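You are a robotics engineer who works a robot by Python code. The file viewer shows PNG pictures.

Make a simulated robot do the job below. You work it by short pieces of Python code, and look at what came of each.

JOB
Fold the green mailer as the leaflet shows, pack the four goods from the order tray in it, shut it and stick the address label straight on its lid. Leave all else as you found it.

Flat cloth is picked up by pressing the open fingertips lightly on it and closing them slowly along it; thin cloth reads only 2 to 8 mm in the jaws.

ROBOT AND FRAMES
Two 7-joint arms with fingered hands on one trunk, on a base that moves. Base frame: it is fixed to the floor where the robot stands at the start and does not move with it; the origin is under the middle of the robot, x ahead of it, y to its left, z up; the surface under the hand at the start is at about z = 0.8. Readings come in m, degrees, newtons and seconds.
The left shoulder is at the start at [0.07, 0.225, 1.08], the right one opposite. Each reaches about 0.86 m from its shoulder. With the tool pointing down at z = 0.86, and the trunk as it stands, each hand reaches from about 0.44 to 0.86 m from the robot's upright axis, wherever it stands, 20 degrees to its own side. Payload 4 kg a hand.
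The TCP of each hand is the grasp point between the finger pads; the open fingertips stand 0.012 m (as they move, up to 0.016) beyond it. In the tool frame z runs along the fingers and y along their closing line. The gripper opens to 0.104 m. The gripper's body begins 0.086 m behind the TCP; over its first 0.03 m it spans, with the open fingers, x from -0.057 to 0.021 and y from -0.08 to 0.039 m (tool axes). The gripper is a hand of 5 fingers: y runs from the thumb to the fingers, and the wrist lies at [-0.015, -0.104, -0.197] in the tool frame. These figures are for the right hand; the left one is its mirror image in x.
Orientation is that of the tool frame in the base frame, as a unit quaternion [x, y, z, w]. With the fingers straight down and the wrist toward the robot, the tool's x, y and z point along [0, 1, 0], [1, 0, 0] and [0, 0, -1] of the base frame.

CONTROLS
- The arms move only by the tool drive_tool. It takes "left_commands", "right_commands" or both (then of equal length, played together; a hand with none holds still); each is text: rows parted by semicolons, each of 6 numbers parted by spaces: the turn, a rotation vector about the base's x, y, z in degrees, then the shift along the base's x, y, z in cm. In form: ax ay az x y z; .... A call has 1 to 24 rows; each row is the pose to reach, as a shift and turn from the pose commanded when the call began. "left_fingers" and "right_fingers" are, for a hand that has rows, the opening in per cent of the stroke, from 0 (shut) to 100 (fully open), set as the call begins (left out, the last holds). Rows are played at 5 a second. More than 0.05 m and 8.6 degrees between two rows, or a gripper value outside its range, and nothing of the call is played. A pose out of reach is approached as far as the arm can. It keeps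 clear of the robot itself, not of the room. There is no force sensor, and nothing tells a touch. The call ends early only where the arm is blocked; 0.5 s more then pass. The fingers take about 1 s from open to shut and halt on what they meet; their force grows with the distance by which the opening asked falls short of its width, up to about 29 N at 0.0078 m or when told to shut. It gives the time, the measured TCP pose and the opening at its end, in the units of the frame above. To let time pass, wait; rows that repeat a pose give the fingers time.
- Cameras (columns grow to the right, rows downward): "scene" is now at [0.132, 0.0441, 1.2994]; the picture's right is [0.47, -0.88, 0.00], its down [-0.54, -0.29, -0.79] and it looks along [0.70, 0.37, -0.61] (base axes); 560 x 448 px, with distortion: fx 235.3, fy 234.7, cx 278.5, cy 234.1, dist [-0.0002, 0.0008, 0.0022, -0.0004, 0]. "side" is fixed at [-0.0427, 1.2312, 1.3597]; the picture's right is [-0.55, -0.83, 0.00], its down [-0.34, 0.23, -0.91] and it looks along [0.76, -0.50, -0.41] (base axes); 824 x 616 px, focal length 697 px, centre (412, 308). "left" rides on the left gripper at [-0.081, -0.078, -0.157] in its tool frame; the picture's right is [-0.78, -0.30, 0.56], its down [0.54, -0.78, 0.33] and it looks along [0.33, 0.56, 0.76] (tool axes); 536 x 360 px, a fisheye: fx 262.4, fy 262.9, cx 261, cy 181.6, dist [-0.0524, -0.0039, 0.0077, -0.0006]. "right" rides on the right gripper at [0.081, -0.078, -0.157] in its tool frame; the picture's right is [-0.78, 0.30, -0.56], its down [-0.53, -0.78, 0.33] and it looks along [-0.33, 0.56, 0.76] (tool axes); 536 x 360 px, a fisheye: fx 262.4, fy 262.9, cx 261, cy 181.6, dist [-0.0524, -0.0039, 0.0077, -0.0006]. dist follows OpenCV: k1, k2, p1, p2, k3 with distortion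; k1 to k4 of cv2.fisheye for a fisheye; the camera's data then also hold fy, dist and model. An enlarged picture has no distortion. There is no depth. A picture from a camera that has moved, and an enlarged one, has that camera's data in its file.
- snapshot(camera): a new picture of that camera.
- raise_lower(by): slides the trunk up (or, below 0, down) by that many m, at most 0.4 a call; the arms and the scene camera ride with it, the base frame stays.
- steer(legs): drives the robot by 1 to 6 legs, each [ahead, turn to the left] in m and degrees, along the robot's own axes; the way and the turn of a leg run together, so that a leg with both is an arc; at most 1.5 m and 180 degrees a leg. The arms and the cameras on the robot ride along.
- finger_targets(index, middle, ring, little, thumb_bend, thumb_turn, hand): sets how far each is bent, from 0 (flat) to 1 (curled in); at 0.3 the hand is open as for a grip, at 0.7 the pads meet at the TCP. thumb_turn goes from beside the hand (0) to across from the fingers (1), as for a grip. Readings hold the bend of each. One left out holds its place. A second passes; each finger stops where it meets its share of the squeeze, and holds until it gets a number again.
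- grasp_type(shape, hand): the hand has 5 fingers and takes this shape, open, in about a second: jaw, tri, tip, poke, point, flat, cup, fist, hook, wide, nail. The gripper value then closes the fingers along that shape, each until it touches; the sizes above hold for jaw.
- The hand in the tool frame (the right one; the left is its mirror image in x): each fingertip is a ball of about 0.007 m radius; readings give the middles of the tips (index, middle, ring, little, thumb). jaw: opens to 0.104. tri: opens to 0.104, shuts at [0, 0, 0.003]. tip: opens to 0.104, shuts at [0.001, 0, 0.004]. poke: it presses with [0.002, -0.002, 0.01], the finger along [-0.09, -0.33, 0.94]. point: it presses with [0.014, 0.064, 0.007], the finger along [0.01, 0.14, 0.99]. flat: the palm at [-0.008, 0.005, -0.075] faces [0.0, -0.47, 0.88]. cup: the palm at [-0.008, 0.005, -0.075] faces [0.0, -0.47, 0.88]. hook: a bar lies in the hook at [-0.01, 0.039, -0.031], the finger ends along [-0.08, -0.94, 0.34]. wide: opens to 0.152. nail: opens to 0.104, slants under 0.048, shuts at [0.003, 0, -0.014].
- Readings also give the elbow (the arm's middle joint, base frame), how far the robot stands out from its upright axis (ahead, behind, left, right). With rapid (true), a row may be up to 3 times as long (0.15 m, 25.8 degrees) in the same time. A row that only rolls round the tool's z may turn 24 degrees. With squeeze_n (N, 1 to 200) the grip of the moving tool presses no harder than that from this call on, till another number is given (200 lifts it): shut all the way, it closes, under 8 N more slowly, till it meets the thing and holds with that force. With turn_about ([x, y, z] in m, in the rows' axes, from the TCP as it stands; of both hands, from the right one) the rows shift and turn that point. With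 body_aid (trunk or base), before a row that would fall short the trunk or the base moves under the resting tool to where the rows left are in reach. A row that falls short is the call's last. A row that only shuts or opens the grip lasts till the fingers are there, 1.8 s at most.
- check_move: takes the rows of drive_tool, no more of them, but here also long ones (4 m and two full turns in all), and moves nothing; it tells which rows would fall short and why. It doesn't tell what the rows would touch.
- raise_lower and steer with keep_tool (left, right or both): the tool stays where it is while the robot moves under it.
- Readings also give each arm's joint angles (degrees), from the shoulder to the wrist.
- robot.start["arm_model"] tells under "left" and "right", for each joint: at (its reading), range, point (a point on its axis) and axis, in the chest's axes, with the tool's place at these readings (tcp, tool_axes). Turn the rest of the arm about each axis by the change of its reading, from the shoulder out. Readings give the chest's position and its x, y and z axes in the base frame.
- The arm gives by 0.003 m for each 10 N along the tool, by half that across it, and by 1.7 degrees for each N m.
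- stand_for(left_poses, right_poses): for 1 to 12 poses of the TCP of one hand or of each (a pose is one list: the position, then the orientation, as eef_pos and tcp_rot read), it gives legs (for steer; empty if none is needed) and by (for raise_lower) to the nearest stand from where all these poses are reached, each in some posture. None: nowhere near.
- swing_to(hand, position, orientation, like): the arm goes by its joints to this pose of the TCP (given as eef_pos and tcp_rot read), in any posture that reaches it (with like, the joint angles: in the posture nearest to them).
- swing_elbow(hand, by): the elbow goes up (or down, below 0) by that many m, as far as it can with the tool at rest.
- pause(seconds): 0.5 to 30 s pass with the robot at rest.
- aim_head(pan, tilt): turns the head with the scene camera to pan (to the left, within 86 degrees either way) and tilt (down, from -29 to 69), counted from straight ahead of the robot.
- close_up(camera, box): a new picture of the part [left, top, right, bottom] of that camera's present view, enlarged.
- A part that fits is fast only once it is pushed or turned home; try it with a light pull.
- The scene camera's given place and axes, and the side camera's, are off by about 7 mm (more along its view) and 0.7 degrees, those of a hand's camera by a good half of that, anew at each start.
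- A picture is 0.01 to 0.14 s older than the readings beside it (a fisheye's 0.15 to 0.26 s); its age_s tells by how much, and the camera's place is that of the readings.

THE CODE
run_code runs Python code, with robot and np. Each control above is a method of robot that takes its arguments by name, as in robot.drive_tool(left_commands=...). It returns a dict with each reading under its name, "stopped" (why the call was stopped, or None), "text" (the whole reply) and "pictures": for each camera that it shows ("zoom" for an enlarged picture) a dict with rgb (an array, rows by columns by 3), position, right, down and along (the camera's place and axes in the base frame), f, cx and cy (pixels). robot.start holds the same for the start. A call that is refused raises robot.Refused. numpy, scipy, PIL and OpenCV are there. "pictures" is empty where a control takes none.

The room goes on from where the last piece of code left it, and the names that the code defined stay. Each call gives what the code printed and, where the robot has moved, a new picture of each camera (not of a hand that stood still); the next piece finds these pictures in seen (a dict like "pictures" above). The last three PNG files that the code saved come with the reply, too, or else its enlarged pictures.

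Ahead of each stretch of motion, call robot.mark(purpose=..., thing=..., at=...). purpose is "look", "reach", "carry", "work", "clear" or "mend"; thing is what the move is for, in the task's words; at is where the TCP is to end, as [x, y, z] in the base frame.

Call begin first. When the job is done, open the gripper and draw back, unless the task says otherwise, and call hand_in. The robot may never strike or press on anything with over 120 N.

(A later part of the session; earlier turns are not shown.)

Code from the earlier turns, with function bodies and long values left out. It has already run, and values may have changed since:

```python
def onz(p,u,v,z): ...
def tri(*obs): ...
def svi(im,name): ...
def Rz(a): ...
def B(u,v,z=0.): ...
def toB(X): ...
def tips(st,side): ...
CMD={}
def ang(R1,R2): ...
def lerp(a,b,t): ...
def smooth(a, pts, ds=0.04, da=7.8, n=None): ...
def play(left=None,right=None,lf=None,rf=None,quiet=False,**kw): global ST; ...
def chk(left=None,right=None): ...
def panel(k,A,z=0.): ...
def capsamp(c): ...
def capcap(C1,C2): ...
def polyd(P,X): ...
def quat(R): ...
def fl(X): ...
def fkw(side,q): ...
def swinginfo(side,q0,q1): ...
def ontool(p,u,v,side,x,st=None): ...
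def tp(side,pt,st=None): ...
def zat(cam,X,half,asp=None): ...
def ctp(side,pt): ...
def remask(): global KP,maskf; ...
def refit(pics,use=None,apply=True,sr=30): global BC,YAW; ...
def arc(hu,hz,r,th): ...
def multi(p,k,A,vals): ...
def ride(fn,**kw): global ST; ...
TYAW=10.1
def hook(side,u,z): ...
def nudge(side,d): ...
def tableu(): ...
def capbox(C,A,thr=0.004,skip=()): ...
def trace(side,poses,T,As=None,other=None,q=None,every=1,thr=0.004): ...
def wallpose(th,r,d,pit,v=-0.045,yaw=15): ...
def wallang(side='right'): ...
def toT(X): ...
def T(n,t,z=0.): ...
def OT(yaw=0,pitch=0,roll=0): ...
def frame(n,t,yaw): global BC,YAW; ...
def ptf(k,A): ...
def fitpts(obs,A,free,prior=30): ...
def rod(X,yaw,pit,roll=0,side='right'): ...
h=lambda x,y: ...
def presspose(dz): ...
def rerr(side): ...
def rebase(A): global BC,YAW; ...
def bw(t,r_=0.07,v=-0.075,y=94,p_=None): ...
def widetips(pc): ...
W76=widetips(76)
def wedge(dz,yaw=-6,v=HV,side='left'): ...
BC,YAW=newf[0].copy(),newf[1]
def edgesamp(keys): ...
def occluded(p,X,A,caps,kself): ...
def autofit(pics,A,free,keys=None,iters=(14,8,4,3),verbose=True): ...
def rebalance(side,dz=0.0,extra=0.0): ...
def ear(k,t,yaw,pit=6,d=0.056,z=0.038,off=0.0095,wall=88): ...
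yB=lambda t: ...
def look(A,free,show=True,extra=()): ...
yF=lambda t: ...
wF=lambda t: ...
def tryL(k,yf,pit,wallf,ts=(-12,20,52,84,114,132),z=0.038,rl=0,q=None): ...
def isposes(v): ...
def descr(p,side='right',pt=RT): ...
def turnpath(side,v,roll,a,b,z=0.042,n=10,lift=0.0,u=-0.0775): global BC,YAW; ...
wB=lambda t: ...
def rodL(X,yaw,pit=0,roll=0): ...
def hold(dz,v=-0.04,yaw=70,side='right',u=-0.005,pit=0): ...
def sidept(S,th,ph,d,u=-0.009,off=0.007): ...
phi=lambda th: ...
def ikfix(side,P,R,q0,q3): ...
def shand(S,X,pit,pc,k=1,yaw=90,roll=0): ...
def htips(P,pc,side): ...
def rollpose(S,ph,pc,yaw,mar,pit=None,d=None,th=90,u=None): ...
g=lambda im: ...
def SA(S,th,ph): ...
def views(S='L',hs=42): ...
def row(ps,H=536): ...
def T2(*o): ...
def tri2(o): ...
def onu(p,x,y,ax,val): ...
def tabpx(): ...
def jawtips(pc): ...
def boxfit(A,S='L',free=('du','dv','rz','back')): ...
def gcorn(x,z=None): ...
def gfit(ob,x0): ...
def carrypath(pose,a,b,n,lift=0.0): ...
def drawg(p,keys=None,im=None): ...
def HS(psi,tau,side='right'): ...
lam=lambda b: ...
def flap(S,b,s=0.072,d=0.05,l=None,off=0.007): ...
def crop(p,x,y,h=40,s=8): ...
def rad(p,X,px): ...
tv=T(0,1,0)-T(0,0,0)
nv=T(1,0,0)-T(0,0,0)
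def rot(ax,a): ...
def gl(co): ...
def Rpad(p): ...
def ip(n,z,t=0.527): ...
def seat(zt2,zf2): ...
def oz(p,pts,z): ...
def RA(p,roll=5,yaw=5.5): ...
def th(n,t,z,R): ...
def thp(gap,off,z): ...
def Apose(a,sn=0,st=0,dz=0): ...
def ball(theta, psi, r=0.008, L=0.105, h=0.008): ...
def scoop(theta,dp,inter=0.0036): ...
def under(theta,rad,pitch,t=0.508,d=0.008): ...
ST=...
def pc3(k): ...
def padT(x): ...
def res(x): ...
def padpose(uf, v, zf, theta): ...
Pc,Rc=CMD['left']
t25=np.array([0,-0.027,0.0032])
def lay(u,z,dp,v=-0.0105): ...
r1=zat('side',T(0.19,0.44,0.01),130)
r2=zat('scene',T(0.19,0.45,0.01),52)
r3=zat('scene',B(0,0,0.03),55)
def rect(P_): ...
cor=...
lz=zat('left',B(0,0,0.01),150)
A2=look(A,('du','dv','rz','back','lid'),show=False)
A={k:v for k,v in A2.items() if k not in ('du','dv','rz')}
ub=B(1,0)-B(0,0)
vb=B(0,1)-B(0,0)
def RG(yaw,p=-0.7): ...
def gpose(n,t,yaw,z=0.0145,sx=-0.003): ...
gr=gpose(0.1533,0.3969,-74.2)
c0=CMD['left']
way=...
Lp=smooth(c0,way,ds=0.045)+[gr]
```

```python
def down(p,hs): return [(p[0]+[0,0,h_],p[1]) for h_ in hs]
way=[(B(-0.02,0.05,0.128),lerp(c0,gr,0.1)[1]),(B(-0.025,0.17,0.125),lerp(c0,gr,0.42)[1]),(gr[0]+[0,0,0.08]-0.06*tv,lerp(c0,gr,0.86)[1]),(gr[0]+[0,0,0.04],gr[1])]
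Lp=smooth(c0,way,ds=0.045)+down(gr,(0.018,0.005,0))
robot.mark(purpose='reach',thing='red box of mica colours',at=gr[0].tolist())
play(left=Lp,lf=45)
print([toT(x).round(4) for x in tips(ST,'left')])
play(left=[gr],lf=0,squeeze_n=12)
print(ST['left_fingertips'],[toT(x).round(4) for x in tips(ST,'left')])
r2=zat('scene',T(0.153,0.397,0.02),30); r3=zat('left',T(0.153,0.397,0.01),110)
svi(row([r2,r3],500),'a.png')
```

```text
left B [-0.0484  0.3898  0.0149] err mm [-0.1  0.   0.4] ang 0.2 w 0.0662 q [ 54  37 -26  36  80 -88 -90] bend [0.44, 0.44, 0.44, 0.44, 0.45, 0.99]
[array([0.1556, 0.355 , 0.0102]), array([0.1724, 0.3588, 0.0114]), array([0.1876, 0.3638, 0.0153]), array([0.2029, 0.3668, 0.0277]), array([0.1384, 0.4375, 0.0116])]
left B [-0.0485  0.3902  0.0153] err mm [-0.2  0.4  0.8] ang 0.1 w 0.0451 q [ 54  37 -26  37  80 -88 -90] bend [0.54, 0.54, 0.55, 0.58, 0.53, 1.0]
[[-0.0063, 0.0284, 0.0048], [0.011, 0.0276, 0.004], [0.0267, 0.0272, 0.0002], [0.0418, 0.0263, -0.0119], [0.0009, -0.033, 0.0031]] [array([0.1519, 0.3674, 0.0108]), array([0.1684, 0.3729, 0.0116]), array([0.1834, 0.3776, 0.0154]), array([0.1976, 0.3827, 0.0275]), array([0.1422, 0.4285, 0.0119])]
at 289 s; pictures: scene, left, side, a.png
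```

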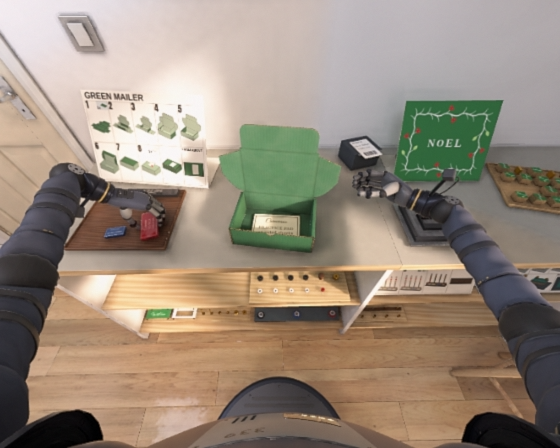

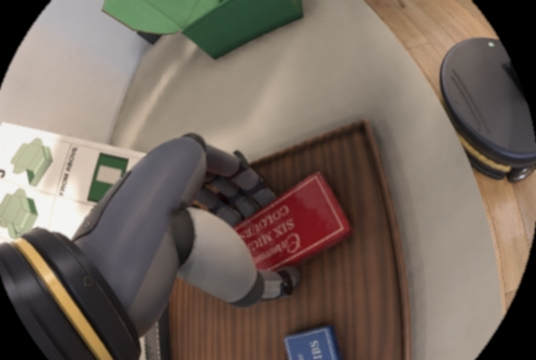

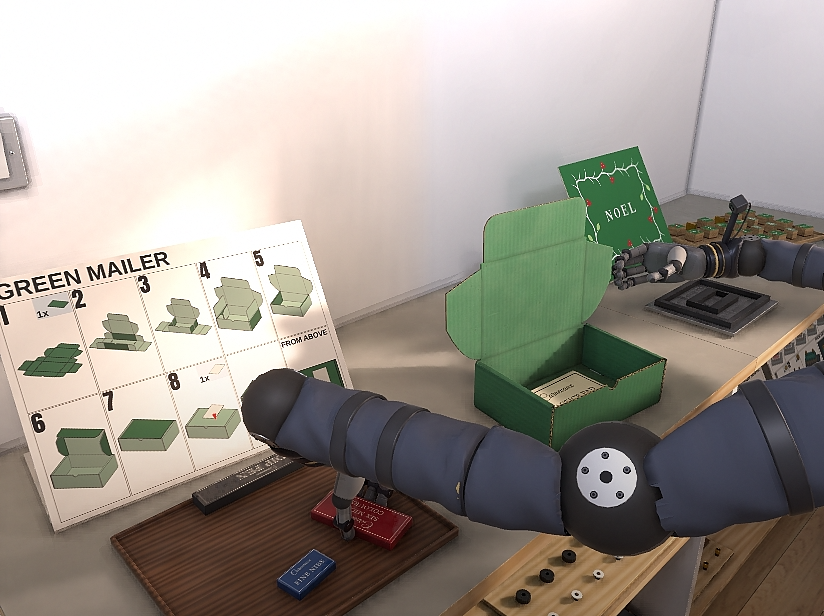

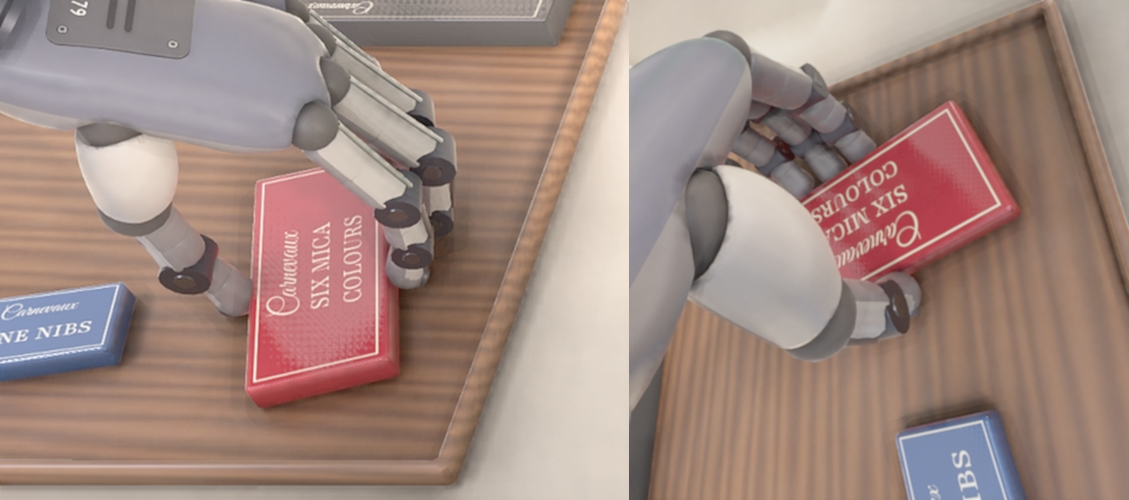

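```python
def RB(yaw=0,p=-0.7): return Rz(YAW-TYAW+yaw)@rot(tv,p)@OT(0,0)
pl_=(B(0.002,0.034,0.0215),RB(0))
robot.mark(purpose='carry',thing='red box of mica colours',at=pl_[0].tolist())
play(left=down(gr,(0.004,0.014,0.034)))
w_=ST['left_width']
if w_>0.041:
    c0=CMD['left']
    way=[(gr[0]+[0,0,0.085]-0.05*tv,lerp(c0,pl_,0.15)[1]),(B(-0.02,0.2,0.125),lerp(c0,pl_,0.65)[1]),(B(-0.006,0.075,0.122),lerp(c0,pl_,0.96)[1]),(B(0.0,0.036,0.10),pl_[1]),(pl_[0]+[0,0,0.04],pl_[1])]
    Lp=smooth(c0,way,ds=0.042)+down(pl_,(0.016,0.004,0))
    print([toB(p[0]).round(3).tolist() for p in Lp]); trace('left',Lp,widetips(32),A,every=2)
r1=zat('side',T(0.153,0.397,0.04),60); r3=zat('left',T(0.153,0.397,0.045),110)
svi(row([r1,r3],500),'a.png')
```

```text
left B [-0.0487  0.3908  0.0488] err mm [-0.4  1.   0.3] ang 0.1 w 0.0436 q [ 55  39 -26  42  81 -91 -86] bend [0.54, 0.54, 0.55, 0.59, 0.54, 1.0]
[[-0.044, 0.362, 0.076], [-0.039, 0.329, 0.096], [-0.034, 0.296, 0.107], [-0.029, 0.264, 0.113], [-0.025, 0.231, 0.118], [-0.02, 0.195, 0.122], [-0.015, 0.155, 0.124], [-0.011, 0.116, 0.123], [-0.006, 0.076, 0.118], [-0.001, 0.042, 0.1], [0.002, 0.034, 0.062], [0.002, 0.034, 0.037], [0.002, 0.034, 0.025], [0.002, 0.034, 0.021]]
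0 [ 50  41 -24  56  81 -89 -71]   {}
2 [ 45  41 -22  77  74 -82 -42]   {}
4 [ 43  37 -25  90  60 -79 -15]   {}
6 [ 43  29 -30  98  41 -83  10]   {}
8 [ 45  17 -37  98  24 -89  29]   {}
10 [ 42  12 -42  91  15 -84  35]   {}
12 [ 39  12 -43  88  13 -79  35]   {}
13 [ 39  12 -43  88  13 -78  36]   {}
at 290 s; pictures: scene, left, side, a.png
```

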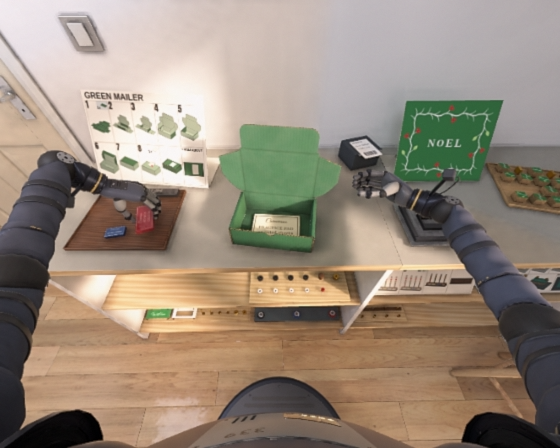

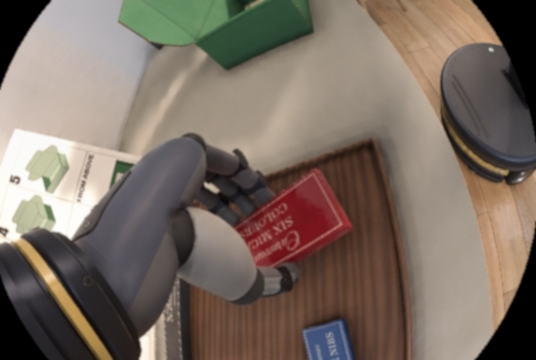

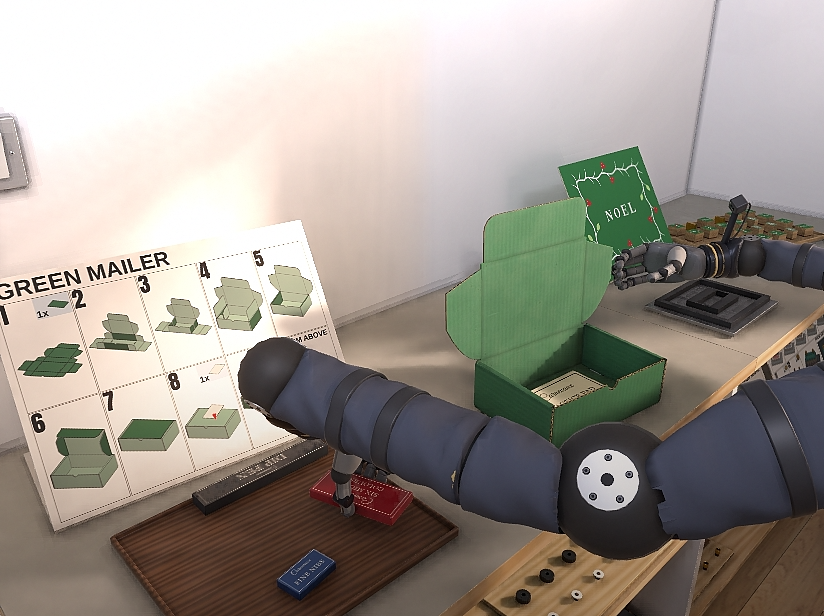

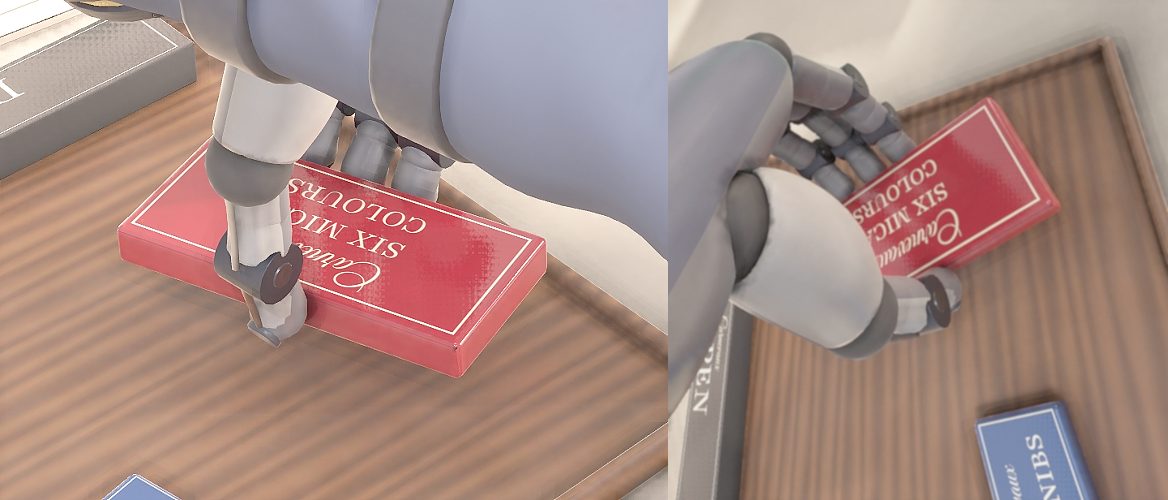

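```python
robot.mark(purpose='carry',thing='red box of mica colours',at=pl_[0].tolist())
play(left=Lp)
w_=ST['left_width']
assert w_>0.04
robot.mark(purpose='clear',thing='red box of mica colours',at=pl_[0].tolist())
play(left=[pl_],lf=42)
gb=gpose(0.1269,0.4964,10.1,z=0.0143,sx=-0.003)
way=[(pl_[0]+[0,0,0.04],pl_[1]),(B(-0.005,0.045,0.11),pl_[1]),(B(-0.025,0.14,0.125),lerp(pl_,gb,0.2)[1]),(gb[0]+[0,0,0.085]-0.09*tv,lerp(pl_,gb,0.8)[1]),(gb[0]+[0,0,0.04],gb[1])]
Lp=smooth(pl_,way,ds=0.046)+down(gb,(0.018,0.005,0))
print([toB(p[0]).round(3).tolist() for p in Lp]); trace('left',Lp[:8],widetips(42),A,every=2)
robot.mark(purpose='reach',thing='blue box of nibs',at=gb[0].tolist())
play(left=Lp,lf=36)
play(left=[gb],lf=0,squeeze_n=10)
print(ST['left_fingertips'],[toT(x).round(4) for x in tips(ST,'left')])
r2=zat('scene',B(0,0,0.03),55); r3=zat('left',T(0.127,0.496,0.01),100)
svi(row([g(r2['rgb']),r3['rgb']],500) if False else g(r2['rgb']),'a.png'); svi(r3['rgb'],'b.png')
```

```text
left B [0.0018 0.033  0.0224] err mm [-0.2 -1.   0.9] ang 0.7 w 0.0428 q [ 40  14 -46  88  15 -77  37] bend [0.55, 0.54, 0.55, 0.59, 0.53, 1.0]
left B [0.0019 0.0327 0.0223] err mm [-0.1 -1.3  0.8] ang 0.3 w 0.0637 q [ 40  13 -46  88  15 -77  38] bend [0.46, 0.46, 0.45, 0.47, 0.46, 0.99]
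[[0.001, 0.036, 0.066], [-0.006, 0.054, 0.105], [-0.016, 0.095, 0.118], [-0.024, 0.139, 0.12], [-0.033, 0.183, 0.119], [-0.041, 0.227, 0.116], [-0.049, 0.271, 0.112], [-0.057, 0.315, 0.106], [-0.065, 0.358, 0.099], [-0.073, 0.401, 0.089], [-0.08, 0.443, 0.074], [-0.086, 0.483, 0.054], [-0.086, 0.483, 0.032], [-0.086, 0.483, 0.019], [-0.086, 0.483, 0.014]]
0 [ 43  14 -44  92  17 -84  37]   {}
2 [ 45  21 -38 101  23 -91  35]   {}
4 [ 40  31 -31 104  29 -89  32]   {}
6 [ 35  40 -23 104  34 -84  29]   {}
7 [ 32  44 -20 102  37 -81  26]   {}
left B [-0.0868  0.4827  0.0168] err mm [-1.   0.2  2.5] ang 0.3 w 0.0543 q [ 22  52 -12  80  45 -59  12] bend [0.49, 0.49, 0.49, 0.49, 0.5, 1.0]
left B [-0.0872  0.4827  0.0169] err mm [-1.4  0.2  2.6] ang 0.3 w 0.0282 q [ 22  52 -12  80  45 -59  12] bend [0.62, 0.62, 0.63, 0.66, 0.55, 1.0]
[[-0.0059, 0.0176, 0.0044], [0.0115, 0.0176, 0.0039], [0.0276, 0.0166, -0.0007], [0.042, 0.0145, -0.012], [-0.0016, -0.0264, 0.003]] [array([0.1445, 0.4911, 0.0128]), array([0.1415, 0.5082, 0.0132]), array([0.1377, 0.5239, 0.0178]), array([0.133 , 0.5377, 0.029 ]), array([0.1004, 0.4878, 0.0135])]
at 299 s; pictures: scene, left, side, a.png, b.png
```

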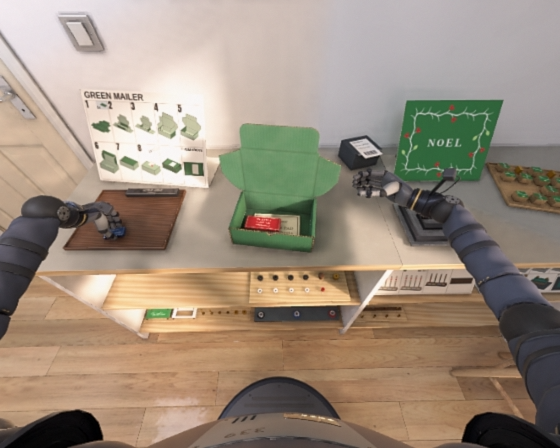

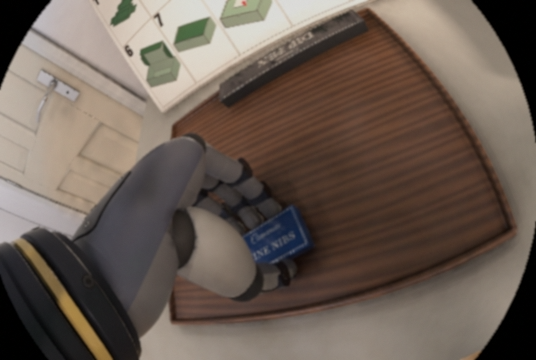

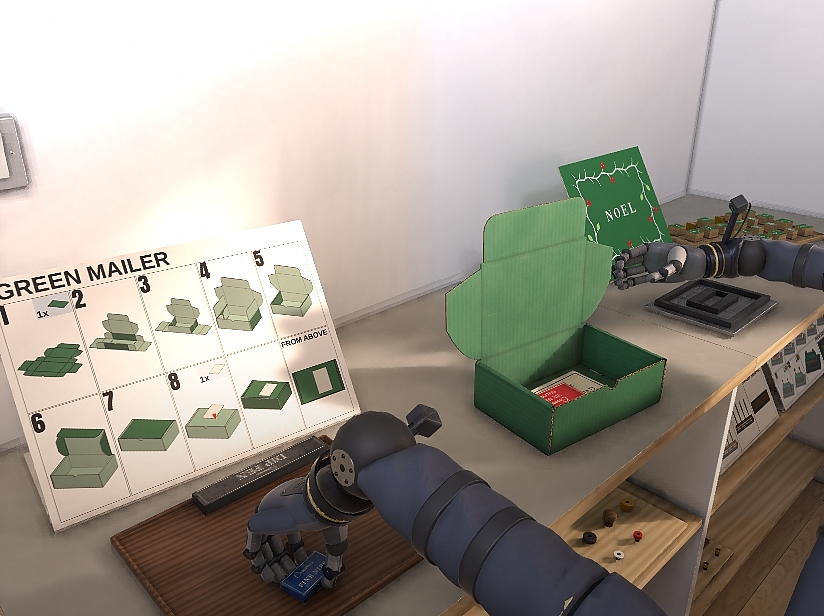

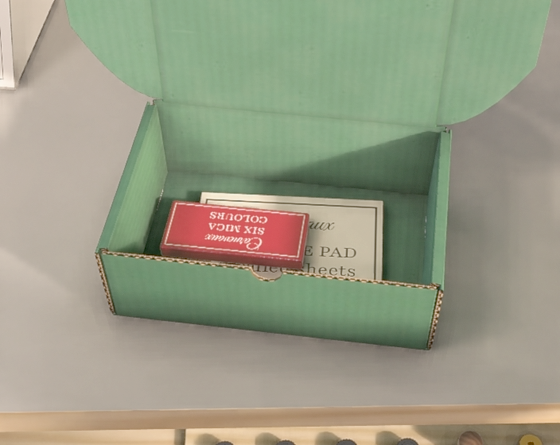

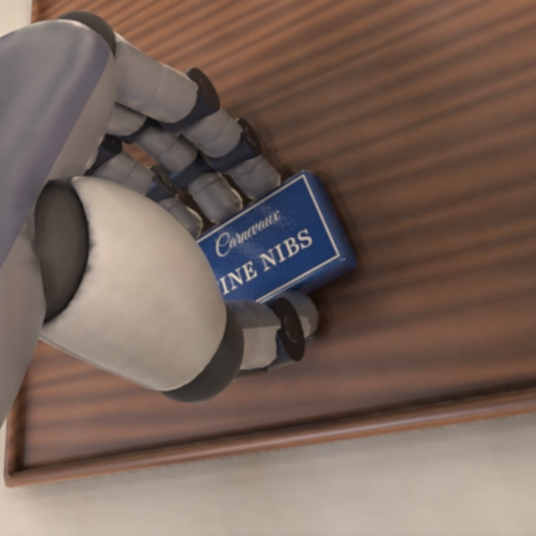

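```python
pl_=(B(0.004,-0.058,0.023),RB(0))
robot.mark(purpose='carry',thing='blue box of nibs',at=pl_[0].tolist())
play(left=down(gb,(0.005,0.015,0.034)))
w_=ST['left_width']
c0=CMD['left']
way=[(gb[0]+[0,0,0.08]-0.06*tv,lerp(c0,pl_,0.15)[1]),(B(-0.025,0.18,0.122),lerp(c0,pl_,0.7)[1]),(B(-0.005,0.02,0.115),lerp(c0,pl_,0.96)[1]),(B(0.003,-0.05,0.09),pl_[1]),(pl_[0]+[0,0,0.035],pl_[1])]
Lp=smooth(c0,way,ds=0.045)+down(pl_,(0.014,0.004,0))
print([toB(p[0]).round(3).tolist() for p in Lp]); trace('left',Lp[6:],widetips(20),A,every=2); chk(left=Lp)
r3=zat('left',T(0.127,0.496,0.045),100); r1=zat('side',T(0.127,0.496,0.04),40)
svi(row([r1,r3],500),'a.png')
```

```text
left B [-0.0859  0.4818  0.0472] err mm [-0.1 -0.7 -1.1] ang 0.4 w 0.0257 q [ 23  54 -11  83  46 -63  13] bend [0.62, 0.62, 0.63, 0.67, 0.55, 1.0]
[[-0.081, 0.449, 0.073], [-0.073, 0.411, 0.088], [-0.065, 0.371, 0.098], [-0.057, 0.331, 0.104], [-0.048, 0.29, 0.109], [-0.04, 0.249, 0.113], [-0.032, 0.208, 0.117], [-0.025, 0.167, 0.119], [-0.018, 0.126, 0.119], [-0.013, 0.084, 0.118], [-0.008, 0.043, 0.114], [-0.003, 0.002, 0.107], [0.002, -0.037, 0.092], [0.004, -0.058, 0.058], [0.004, -0.058, 0.037], [0.004, -0.058, 0.027], [0.004, -0.058, 0.023]]
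0 [ 39  32 -28 103  29 -88  30]   {}
2 [ 43  23 -35 101  24 -91  34]   {}
4 [ 46  14 -41  97  19 -92  37]   {}
6 [ 48   4 -47  88  13 -89  41]   {}
8 [ 44   2 -50  82   9 -81  43]   {}
10 [ 43   2 -51  81   9 -79  44]   {}
every row is in reach
left fingertips at the last pose, as now bent (base frame): [[0.603, 0.463, 0.822], [0.603, 0.48, 0.822], [0.603, 0.497, 0.826], [0.599, 0.511, 0.838], [0.559, 0.467, 0.822]]
at 300 s; pictures: scene, left, side, a.png
```

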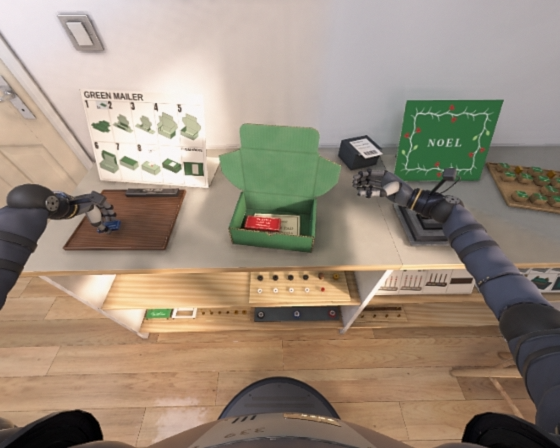

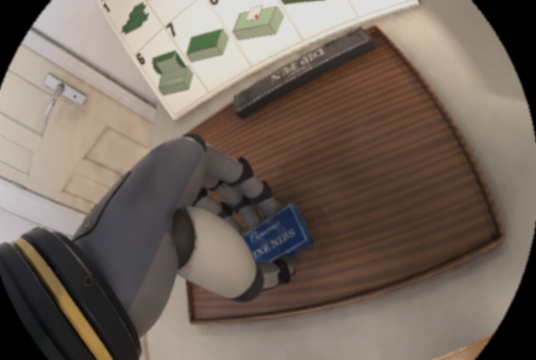

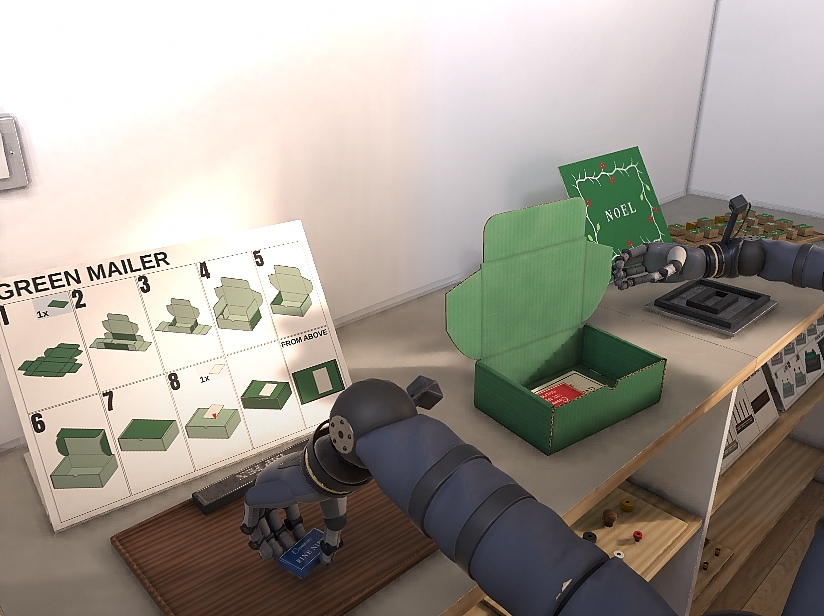

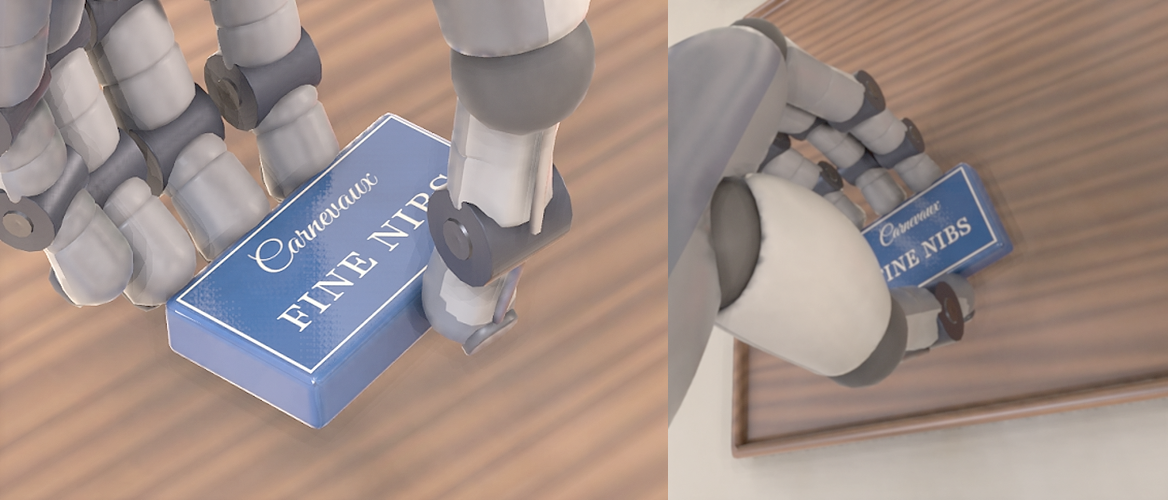

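```python
robot.mark(purpose='carry',thing='blue box of nibs',at=pl_[0].tolist())
play(left=Lp)
assert ST['left_width']>0.022
robot.mark(purpose='clear',thing='blue box of nibs',at=pl_[0].tolist())
play(left=[pl_],lf=30)
r1=zat('side',T(0.31,0.435,0.03),100); r2=zat('scene',T(0.31,0.435,0.02),38)
svi(r1['rgb'],'a.png');svi(r2['rgb'],'b.png')
```

```text
left B [ 0.0049 -0.0587  0.0208] err mm [ 0.9 -0.7 -2.2] ang 0.4 w 0.0254 q [ 44   2 -52  81  10 -79  45] bend [0.62, 0.62, 0.63, 0.67, 0.56, 1.0]
left B [ 0.005  -0.0589  0.0212] err mm [ 1.  -0.9 -1.8] ang 0.4 w 0.0428 q [ 44   2 -52  81  10 -79  45] bend [0.52, 0.53, 0.53, 0.52, 0.53, 1.0]
at 305 s; pictures: scene, left, side, a.png, b.png
```

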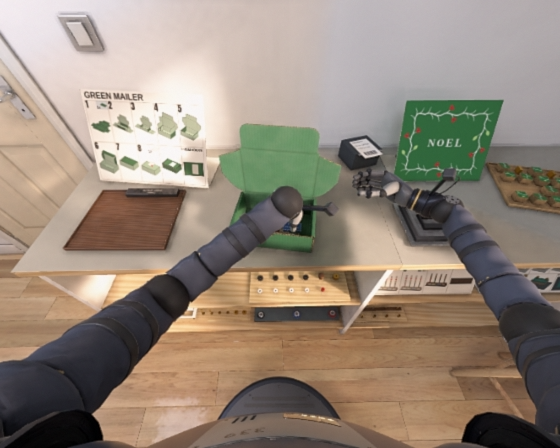

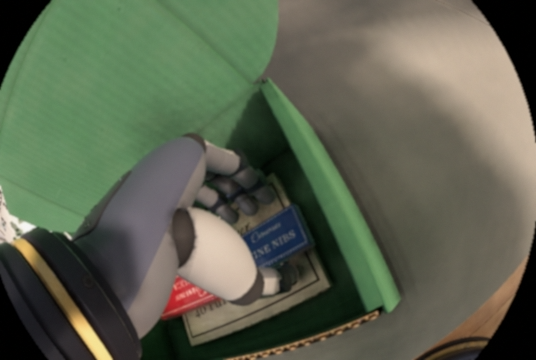

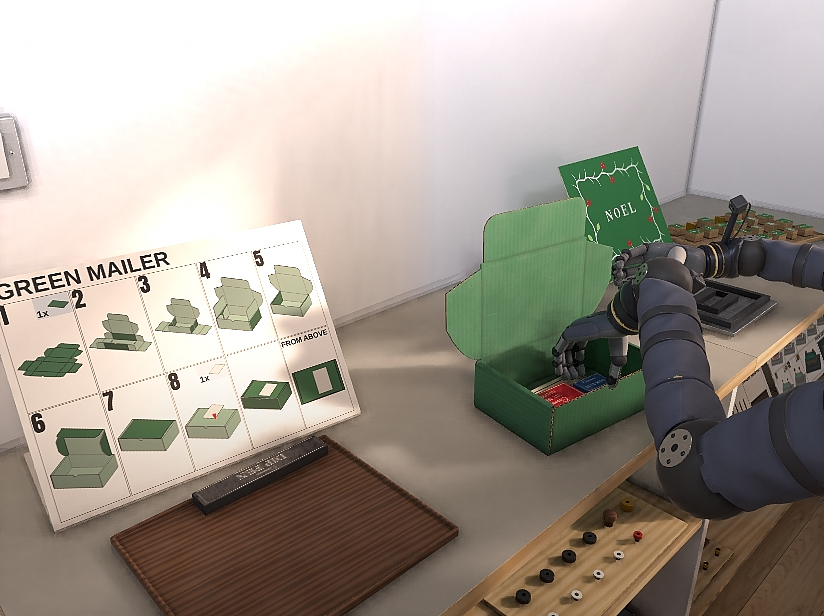

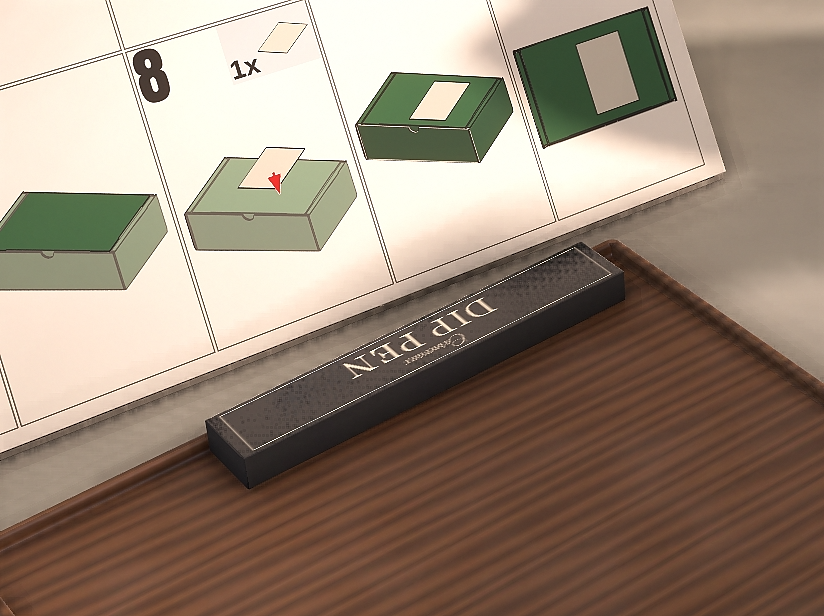

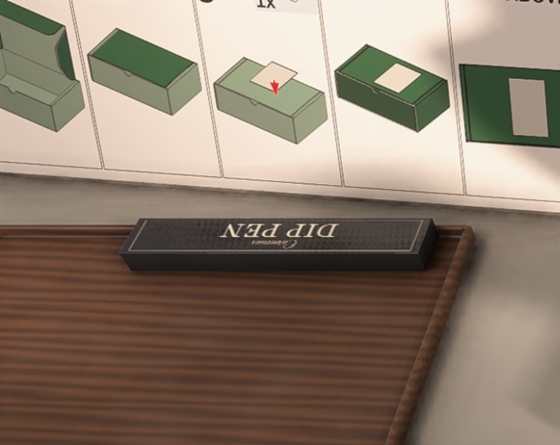

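```python
for nm,ob in dict(g1=[(r1,393,284),(r2,343,185)],g2=[(r1,217,351),(r2,221,177)],g3=[(r1,556,221),(r2,465,194)],arrow=[(r1,279,193),(r2,276,95)],lab=[(r1,305,148),(r2,297,72)],penFL=[(r1,205,421),(r2,138,218)],penFR=[(r1,582,241),(r2,432,218)]).items():
    X,e=tri(*ob); print(nm,toT(X).round(4),e)
W36=widetips(36); mtp=W36[1]*[-1,1,1]
def fp(n,z,p,t=0.443): 
    R_=RG(-0.5,p); return (T(n,t,z)-R_@mtp,R_)
g1=fp(0.331,0.0215,-7); gpn=fp(0.304,0.0135,-0.7)
way=[(pl_[0]+[0,0,0.04],pl_[1]),(B(-0.002,-0.04,0.11),pl_[1]),(B(-0.015,0.1,0.125),lerp(pl_,g1,0.3)[1]),(B(0.0,0.24,0.115),lerp(pl_,g1,0.6)[1]),(g1[0]+[0,0,0.06]-0.05*tv-0.02*nv,lerp(pl_,g1,0.9)[1]),(g1[0]+[0,0,0.028],g1[1])]
Lp=smooth(pl_,way,ds=0.046)+down(g1,(0.009,))+[g1,fp(0.322,0.020,-6.5),fp(0.310,0.0198,-5.5),fp(0.305,0.017,-3),gpn]
print([toT(p[0]).round(3).tolist() for p in Lp]); trace('left',Lp,W36,A,every=2); chk(left=Lp)
print([toT(p[0]+p[1]@(W36[4])).round(4).tolist() for p in Lp[-6:]])
```

```text
g1 [0.3609 0.4158 0.0081] [0.0004 0.0004]
g2 [0.369  0.4955 0.0095] [0.0001 0.0001]
g3 [0.3504 0.3356 0.0085] [0.0003 0.0003]
arrow [0.3913 0.448  0.0553] [0.0001 0.0001]
lab [0.3962 0.431  0.0684] [0.0001 0.0001]
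penFL [0.3199 0.5257 0.0184] [0.0001 0.0001]
penFR [0.3167 0.3451 0.0183] [0.0001 0.0001]
[[0.134, -0.052, 0.066], [0.132, -0.031, 0.101], [0.134, 0.01, 0.114], [0.137, 0.053, 0.119], [0.142, 0.095, 0.122], [0.149, 0.137, 0.122], [0.159, 0.179, 0.12], [0.173, 0.219, 0.115], [0.192, 0.257, 0.109], [0.214, 0.294, 0.102], [0.238, 0.328, 0.094], [0.261, 0.363, 0.084], [0.281, 0.398, 0.071], [0.296, 0.432, 0.05], [0.296, 0.432, 0.031], [0.296, 0.432, 0.022], [0.287, 0.432, 0.021], [0.275, 0.432, 0.021], [0.27, 0.432, 0.02], [0.269, 0.432, 0.018]]
0 [ 47   3 -50  84  12 -85  43]   {}
2 [ 48  10 -45  95  17 -92  40]   {}
4 [ 45  21 -39 101  22 -90  36]   {}
6 [ 43  30 -33 100  28 -84  30]   {}
8 [ 42  35 -28  92  33 -75  22]   {}
10 [ 46  36 -26  75  38 -66  12]   {}
12 [ 53  33 -25  52  43 -55  -4]   {}
14 [ 58  30 -24  32  48 -46 -18]   {}
16 [ 56  30 -24  35  48 -46 -16]   {}
18 [ 54  32 -24  40  46 -51 -13]   {}
19 [ 56  31 -25  36  46 -52 -14]   {}
every row is in reach
left fingertips at the last pose, as now bent (base frame): [[0.665, 0.971, 0.817], [0.662, 0.988, 0.817], [0.659, 1.004, 0.821], [0.658, 1.019, 0.833], [0.602, 0.967, 0.817]]
[[0.2615, 0.4326, 0.0235], [0.2615, 0.4326, 0.0145], [0.2525, 0.4326, 0.0136], [0.2404, 0.4326, 0.0146], [0.2352, 0.4326, 0.0149], [0.2342, 0.4326, 0.0142]]
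at 305 s; pictures: scene, side
```

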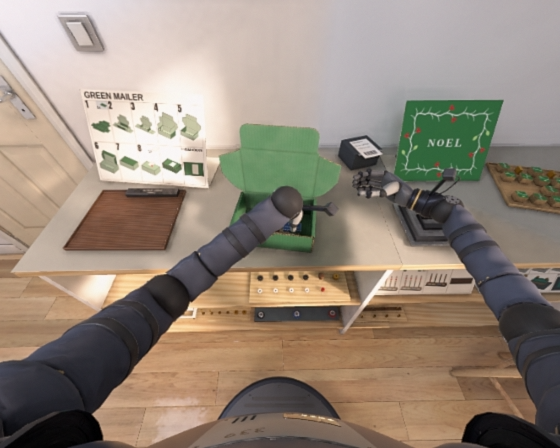

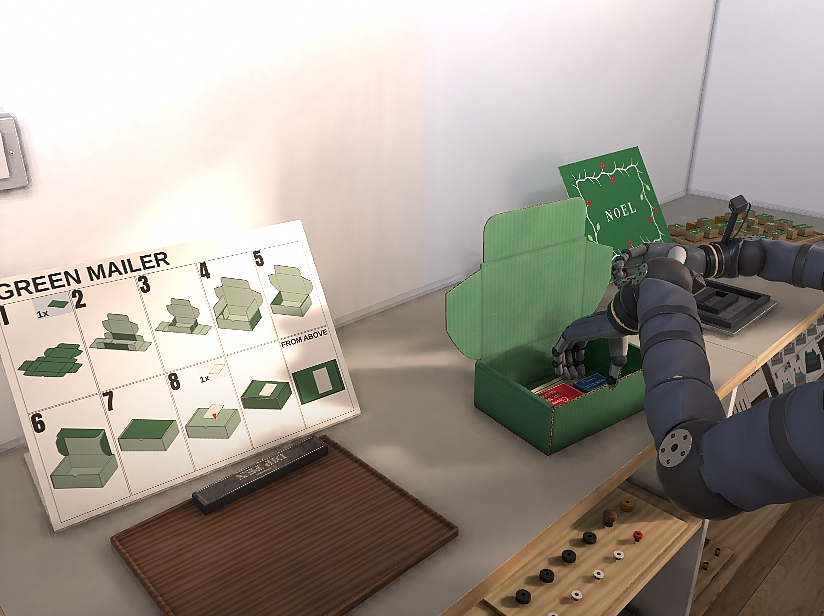

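```python
robot.mark(purpose='reach',thing='dip pen case',at=gpn[0].tolist())
play(left=Lp,lf=36)
print([toT(x).round(4) for x in tips(ST,'left')])
play(left=[gpn],lf=0,squeeze_n=14)
print(ST['left_fingertips'],[toT(x).round(4) for x in tips(ST,'left')])
r2=zat('scene',T(0.28,0.435,0.02),38); r4=zat('scene',B(0,0,0.03),55)
svi(r2['rgb'],'a.png'); svi(g(r4['rgb']),'b.png')
```

```text
left B [0.0636 0.4429 0.0169] err mm [-0.3 -0.6 -0.7] ang 0.3 w 0.0537 q [ 56  31 -25  37  46 -53 -13] bend [0.49, 0.49, 0.49, 0.49, 0.49, 1.0]
[array([0.304 , 0.4257, 0.0128]), array([0.3041, 0.4423, 0.0139]), array([0.3035, 0.4588, 0.017 ]), array([0.3058, 0.4746, 0.0293]), array([0.2344, 0.4315, 0.0131])]
left B [0.0636 0.4431 0.0169] err mm [-0.3 -0.4 -0.7] ang 0.2 w 0.0252 q [ 56  31 -25  37  46 -53 -13] bend [0.6, 0.61, 0.63, 0.65, 0.58, 1.0]
[[-0.0055, 0.0196, 0.0045], [0.0116, 0.0186, 0.0042], [0.0278, 0.0167, 0.0004], [0.0421, 0.0164, -0.012], [-0.0012, -0.0237, 0.0027]] [array([0.2887, 0.4263, 0.0127]), array([0.2879, 0.4434, 0.0129]), array([0.286 , 0.4596, 0.0166]), array([0.2857, 0.4739, 0.029 ]), array([0.2455, 0.4309, 0.0139])]
at 311 s; pictures: scene, left, side, a.png, b.png
```

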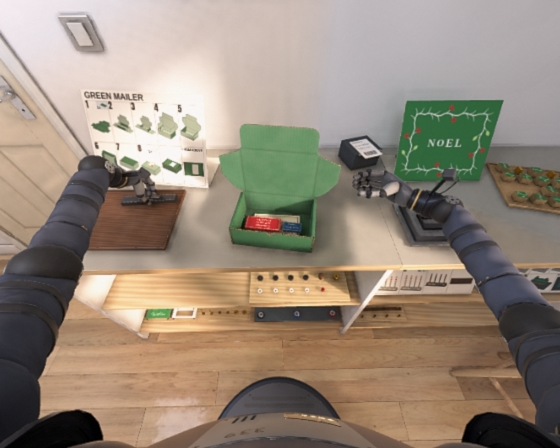

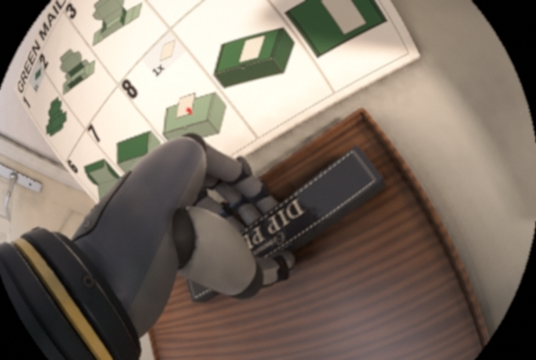

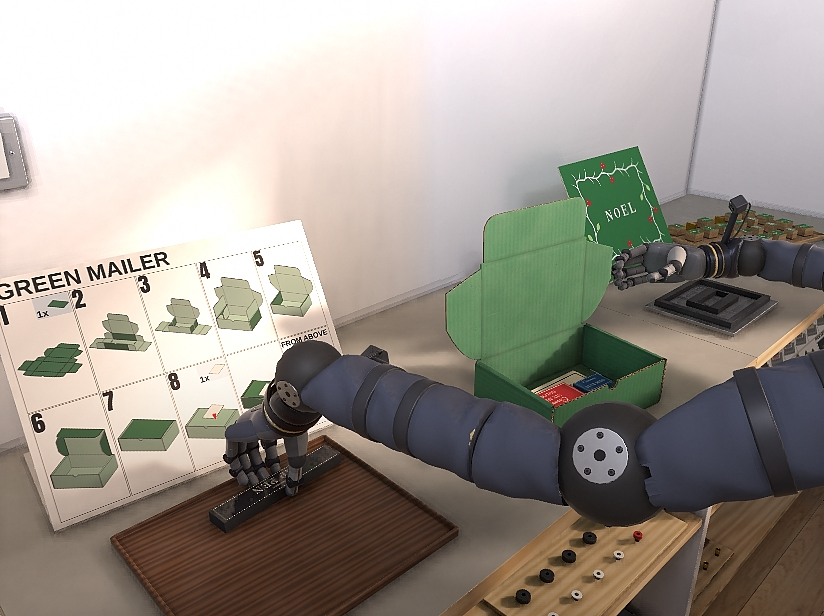

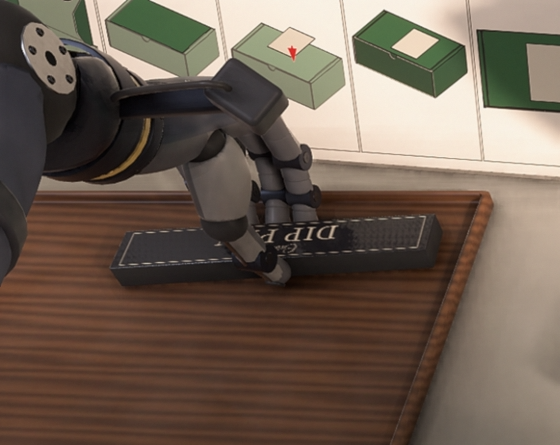

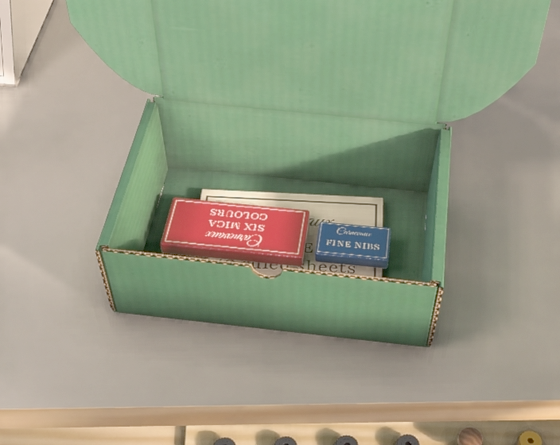

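```python
pc_=oz(r2,[(110,266),(128,232),(436,213),(428,247)],0.0183); cen,yw,_,_=rect(pc_); 
e_=(pc_[2]-pc_[1]+pc_[3]-pc_[0])/2; yw=np.degrees(np.arctan2(e_[0],-e_[1])); print(cen,yw)
print('red',[toB(onz(r4,u_,v_,0.803+0.019)).round(3) for u_,v_ in [(172,197),(308,208),(302,256),(160,246)]])
print('blue',[toB(onz(r4,u_,v_,0.803+0.019)).round(3) for u_,v_ in [(317,222),(389,226),(389,260),(315,255)]])
Cp=T(cen[0],cen[1],0.003)            # pen bottom centre now
Pn=np.array(ST['left_eef_pos']); Rn=CMD['left'][1]
Rd=Rz((YAW-TYAW)-yw)
pl_=(B(0.0,0.0,0.0205)+Rd@(Pn-Cp),Rd@Rn); print(toB(pl_[0]))
robot.mark(purpose='carry',thing='dip pen case',at=pl_[0].tolist())
play(left=[(gpn[0]+[0,0,0.005],gpn[1]),(gpn[0]+[0,0,0.016]-0.003*nv,gpn[1]),(gpn[0]+[0,0,0.036]-0.012*nv,gpn[1])])
c0=CMD['left']
way=[(gpn[0]+[0,0,0.075]-0.05*tv-0.06*nv,lerp(c0,pl_,0.15)[1]),(B(-0.012,0.26,0.12),lerp(c0,pl_,0.55)[1]),(B(-0.005,0.09,0.125),lerp(c0,pl_,0.9)[1]),(pl_[0]+[0,0,0.085]+0.012*vb,pl_[1]),(pl_[0]+[0,0,0.055],pl_[1])]
Lp=smooth(c0,way,ds=0.043)+down(pl_,(0.03,0.012,0.003,0))
loc=[Rn.T@(T(p_[0],p_[1],0.003)-Pn) for p_ in pc_]
for p in Lp: print(toB(p[0]).round(3),[toB(p[0]+p[1]@l).round(3).tolist() for l in (loc[1],loc[2])])
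chk(left=Lp)
```

```text
[0.2692 0.4358] 4.125146682690741
red [array([0.025, 0.093, 0.019]), array([ 0.028, -0.017,  0.019]), array([-0.021, -0.018,  0.019]), array([-0.026,  0.091,  0.019])]
blue [array([ 0.015, -0.026,  0.019]), array([ 0.018, -0.082,  0.019]), array([-0.016, -0.084,  0.019]), array([-0.019, -0.028,  0.019])]
[-0.0004 -0.0039  0.0344]
left B [0.0514 0.4421 0.054 ] err mm [-0.7  0.4  0.4] ang 0.3 w 0.0244 q [ 54  35 -25  48  46 -59  -8] bend [0.61, 0.61, 0.62, 0.66, 0.58, 1.0]
[0.032 0.413 0.073] [[0.027, 0.507, 0.059], [0.064, 0.331, 0.059]]
[0.016 0.379 0.09 ] [[0.013, 0.474, 0.076], [0.046, 0.297, 0.076]]
[0.004 0.343 0.101] [[0.004, 0.437, 0.088], [0.033, 0.26, 0.088]]
[-0.003  0.304  0.11 ] [[-0.001, 0.398, 0.096], [0.023, 0.22, 0.096]]
[-0.007  0.264  0.116] [[-0.003, 0.359, 0.102], [0.017, 0.18, 0.102]]
[-0.009  0.224  0.12 ] [[-0.003, 0.318, 0.106], [0.013, 0.139, 0.106]]
[-0.009  0.183  0.122] [[-0.0, 0.278, 0.108], [0.012, 0.098, 0.108]]
[-0.007  0.143  0.123] [[0.003, 0.237, 0.109], [0.012, 0.057, 0.109]]
[-0.005  0.102  0.124] [[0.006, 0.196, 0.11], [0.012, 0.017, 0.11]]
[-0.003  0.062  0.123] [[0.01, 0.156, 0.109], [0.013, -0.024, 0.109]]
[-0.001  0.022  0.118] [[0.013, 0.116, 0.104], [0.014, -0.064, 0.104]]
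[-0.    -0.004  0.089] [[0.014, 0.09, 0.076], [0.015, -0.09, 0.076]]
[-0.    -0.004  0.064] [[0.014, 0.09, 0.05], [0.015, -0.09, 0.05]]
[-0.    -0.004  0.046] [[0.014, 0.09, 0.032], [0.015, -0.09, 0.032]]
[-0.    -0.004  0.037] [[0.014, 0.09, 0.023], [0.015, -0.09, 0.023]]
[-0.    -0.004  0.034] [[0.014, 0.09, 0.02], [0.015, -0.09, 0.02]]
every row is in reach
left fingertips at the last pose, as now bent (base frame): [[0.599, 0.516, 0.834], [0.599, 0.533, 0.833], [0.599, 0.549, 0.837], [0.598, 0.564, 0.849], [0.558, 0.523, 0.834]]
at 313 s; pictures: scene, left, side
```

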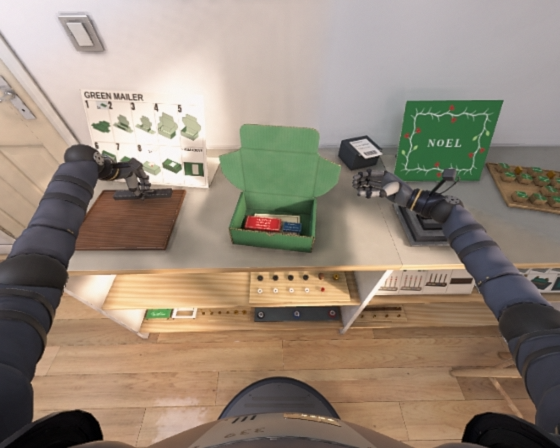

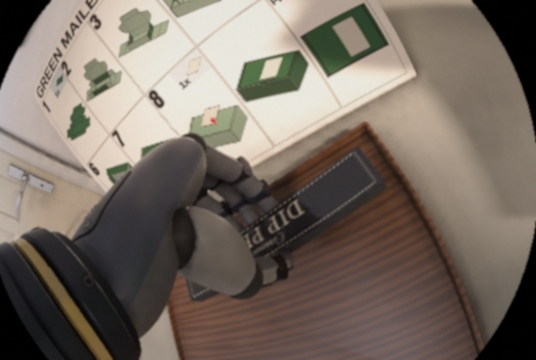

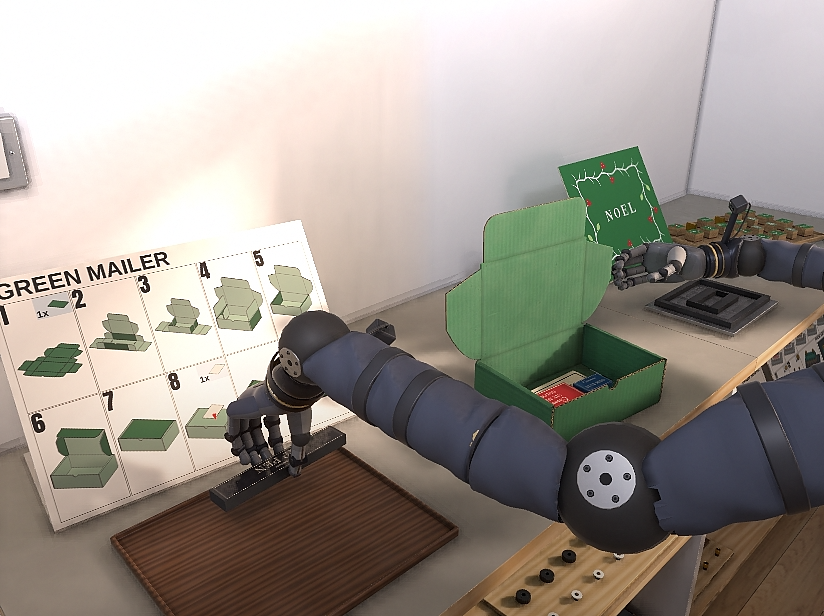

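```python
robot.mark(purpose='carry',thing='dip pen case',at=pl_[0].tolist())
play(left=Lp)
assert ST['left_width']>0.02
robot.mark(purpose='clear',thing='dip pen case',at=pl_[0].tolist())
play(left=[pl_],lf=32)
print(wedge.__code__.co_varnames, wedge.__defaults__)
w0=wedge(0.0,-4,0.03,'left'); print(toB(w0[0]),[toB(w0[0]+w0[1]@(w*[-1,1,1])).round(4) for w in W76])
lz=zat('left',B(0,0,0.02),150); svi(g(lz['rgb']),'a.png')
```

```text
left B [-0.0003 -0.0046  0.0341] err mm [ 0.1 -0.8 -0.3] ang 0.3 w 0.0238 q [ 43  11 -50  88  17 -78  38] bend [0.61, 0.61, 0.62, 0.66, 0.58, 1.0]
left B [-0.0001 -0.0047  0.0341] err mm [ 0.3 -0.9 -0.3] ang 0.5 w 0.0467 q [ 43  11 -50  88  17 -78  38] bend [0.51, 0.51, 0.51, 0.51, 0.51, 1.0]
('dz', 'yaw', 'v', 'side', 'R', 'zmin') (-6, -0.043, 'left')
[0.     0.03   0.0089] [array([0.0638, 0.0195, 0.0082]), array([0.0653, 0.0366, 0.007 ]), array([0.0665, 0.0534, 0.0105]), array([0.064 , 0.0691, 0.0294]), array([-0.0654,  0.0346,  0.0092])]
at 318 s; pictures: scene, left, side, a.png
```

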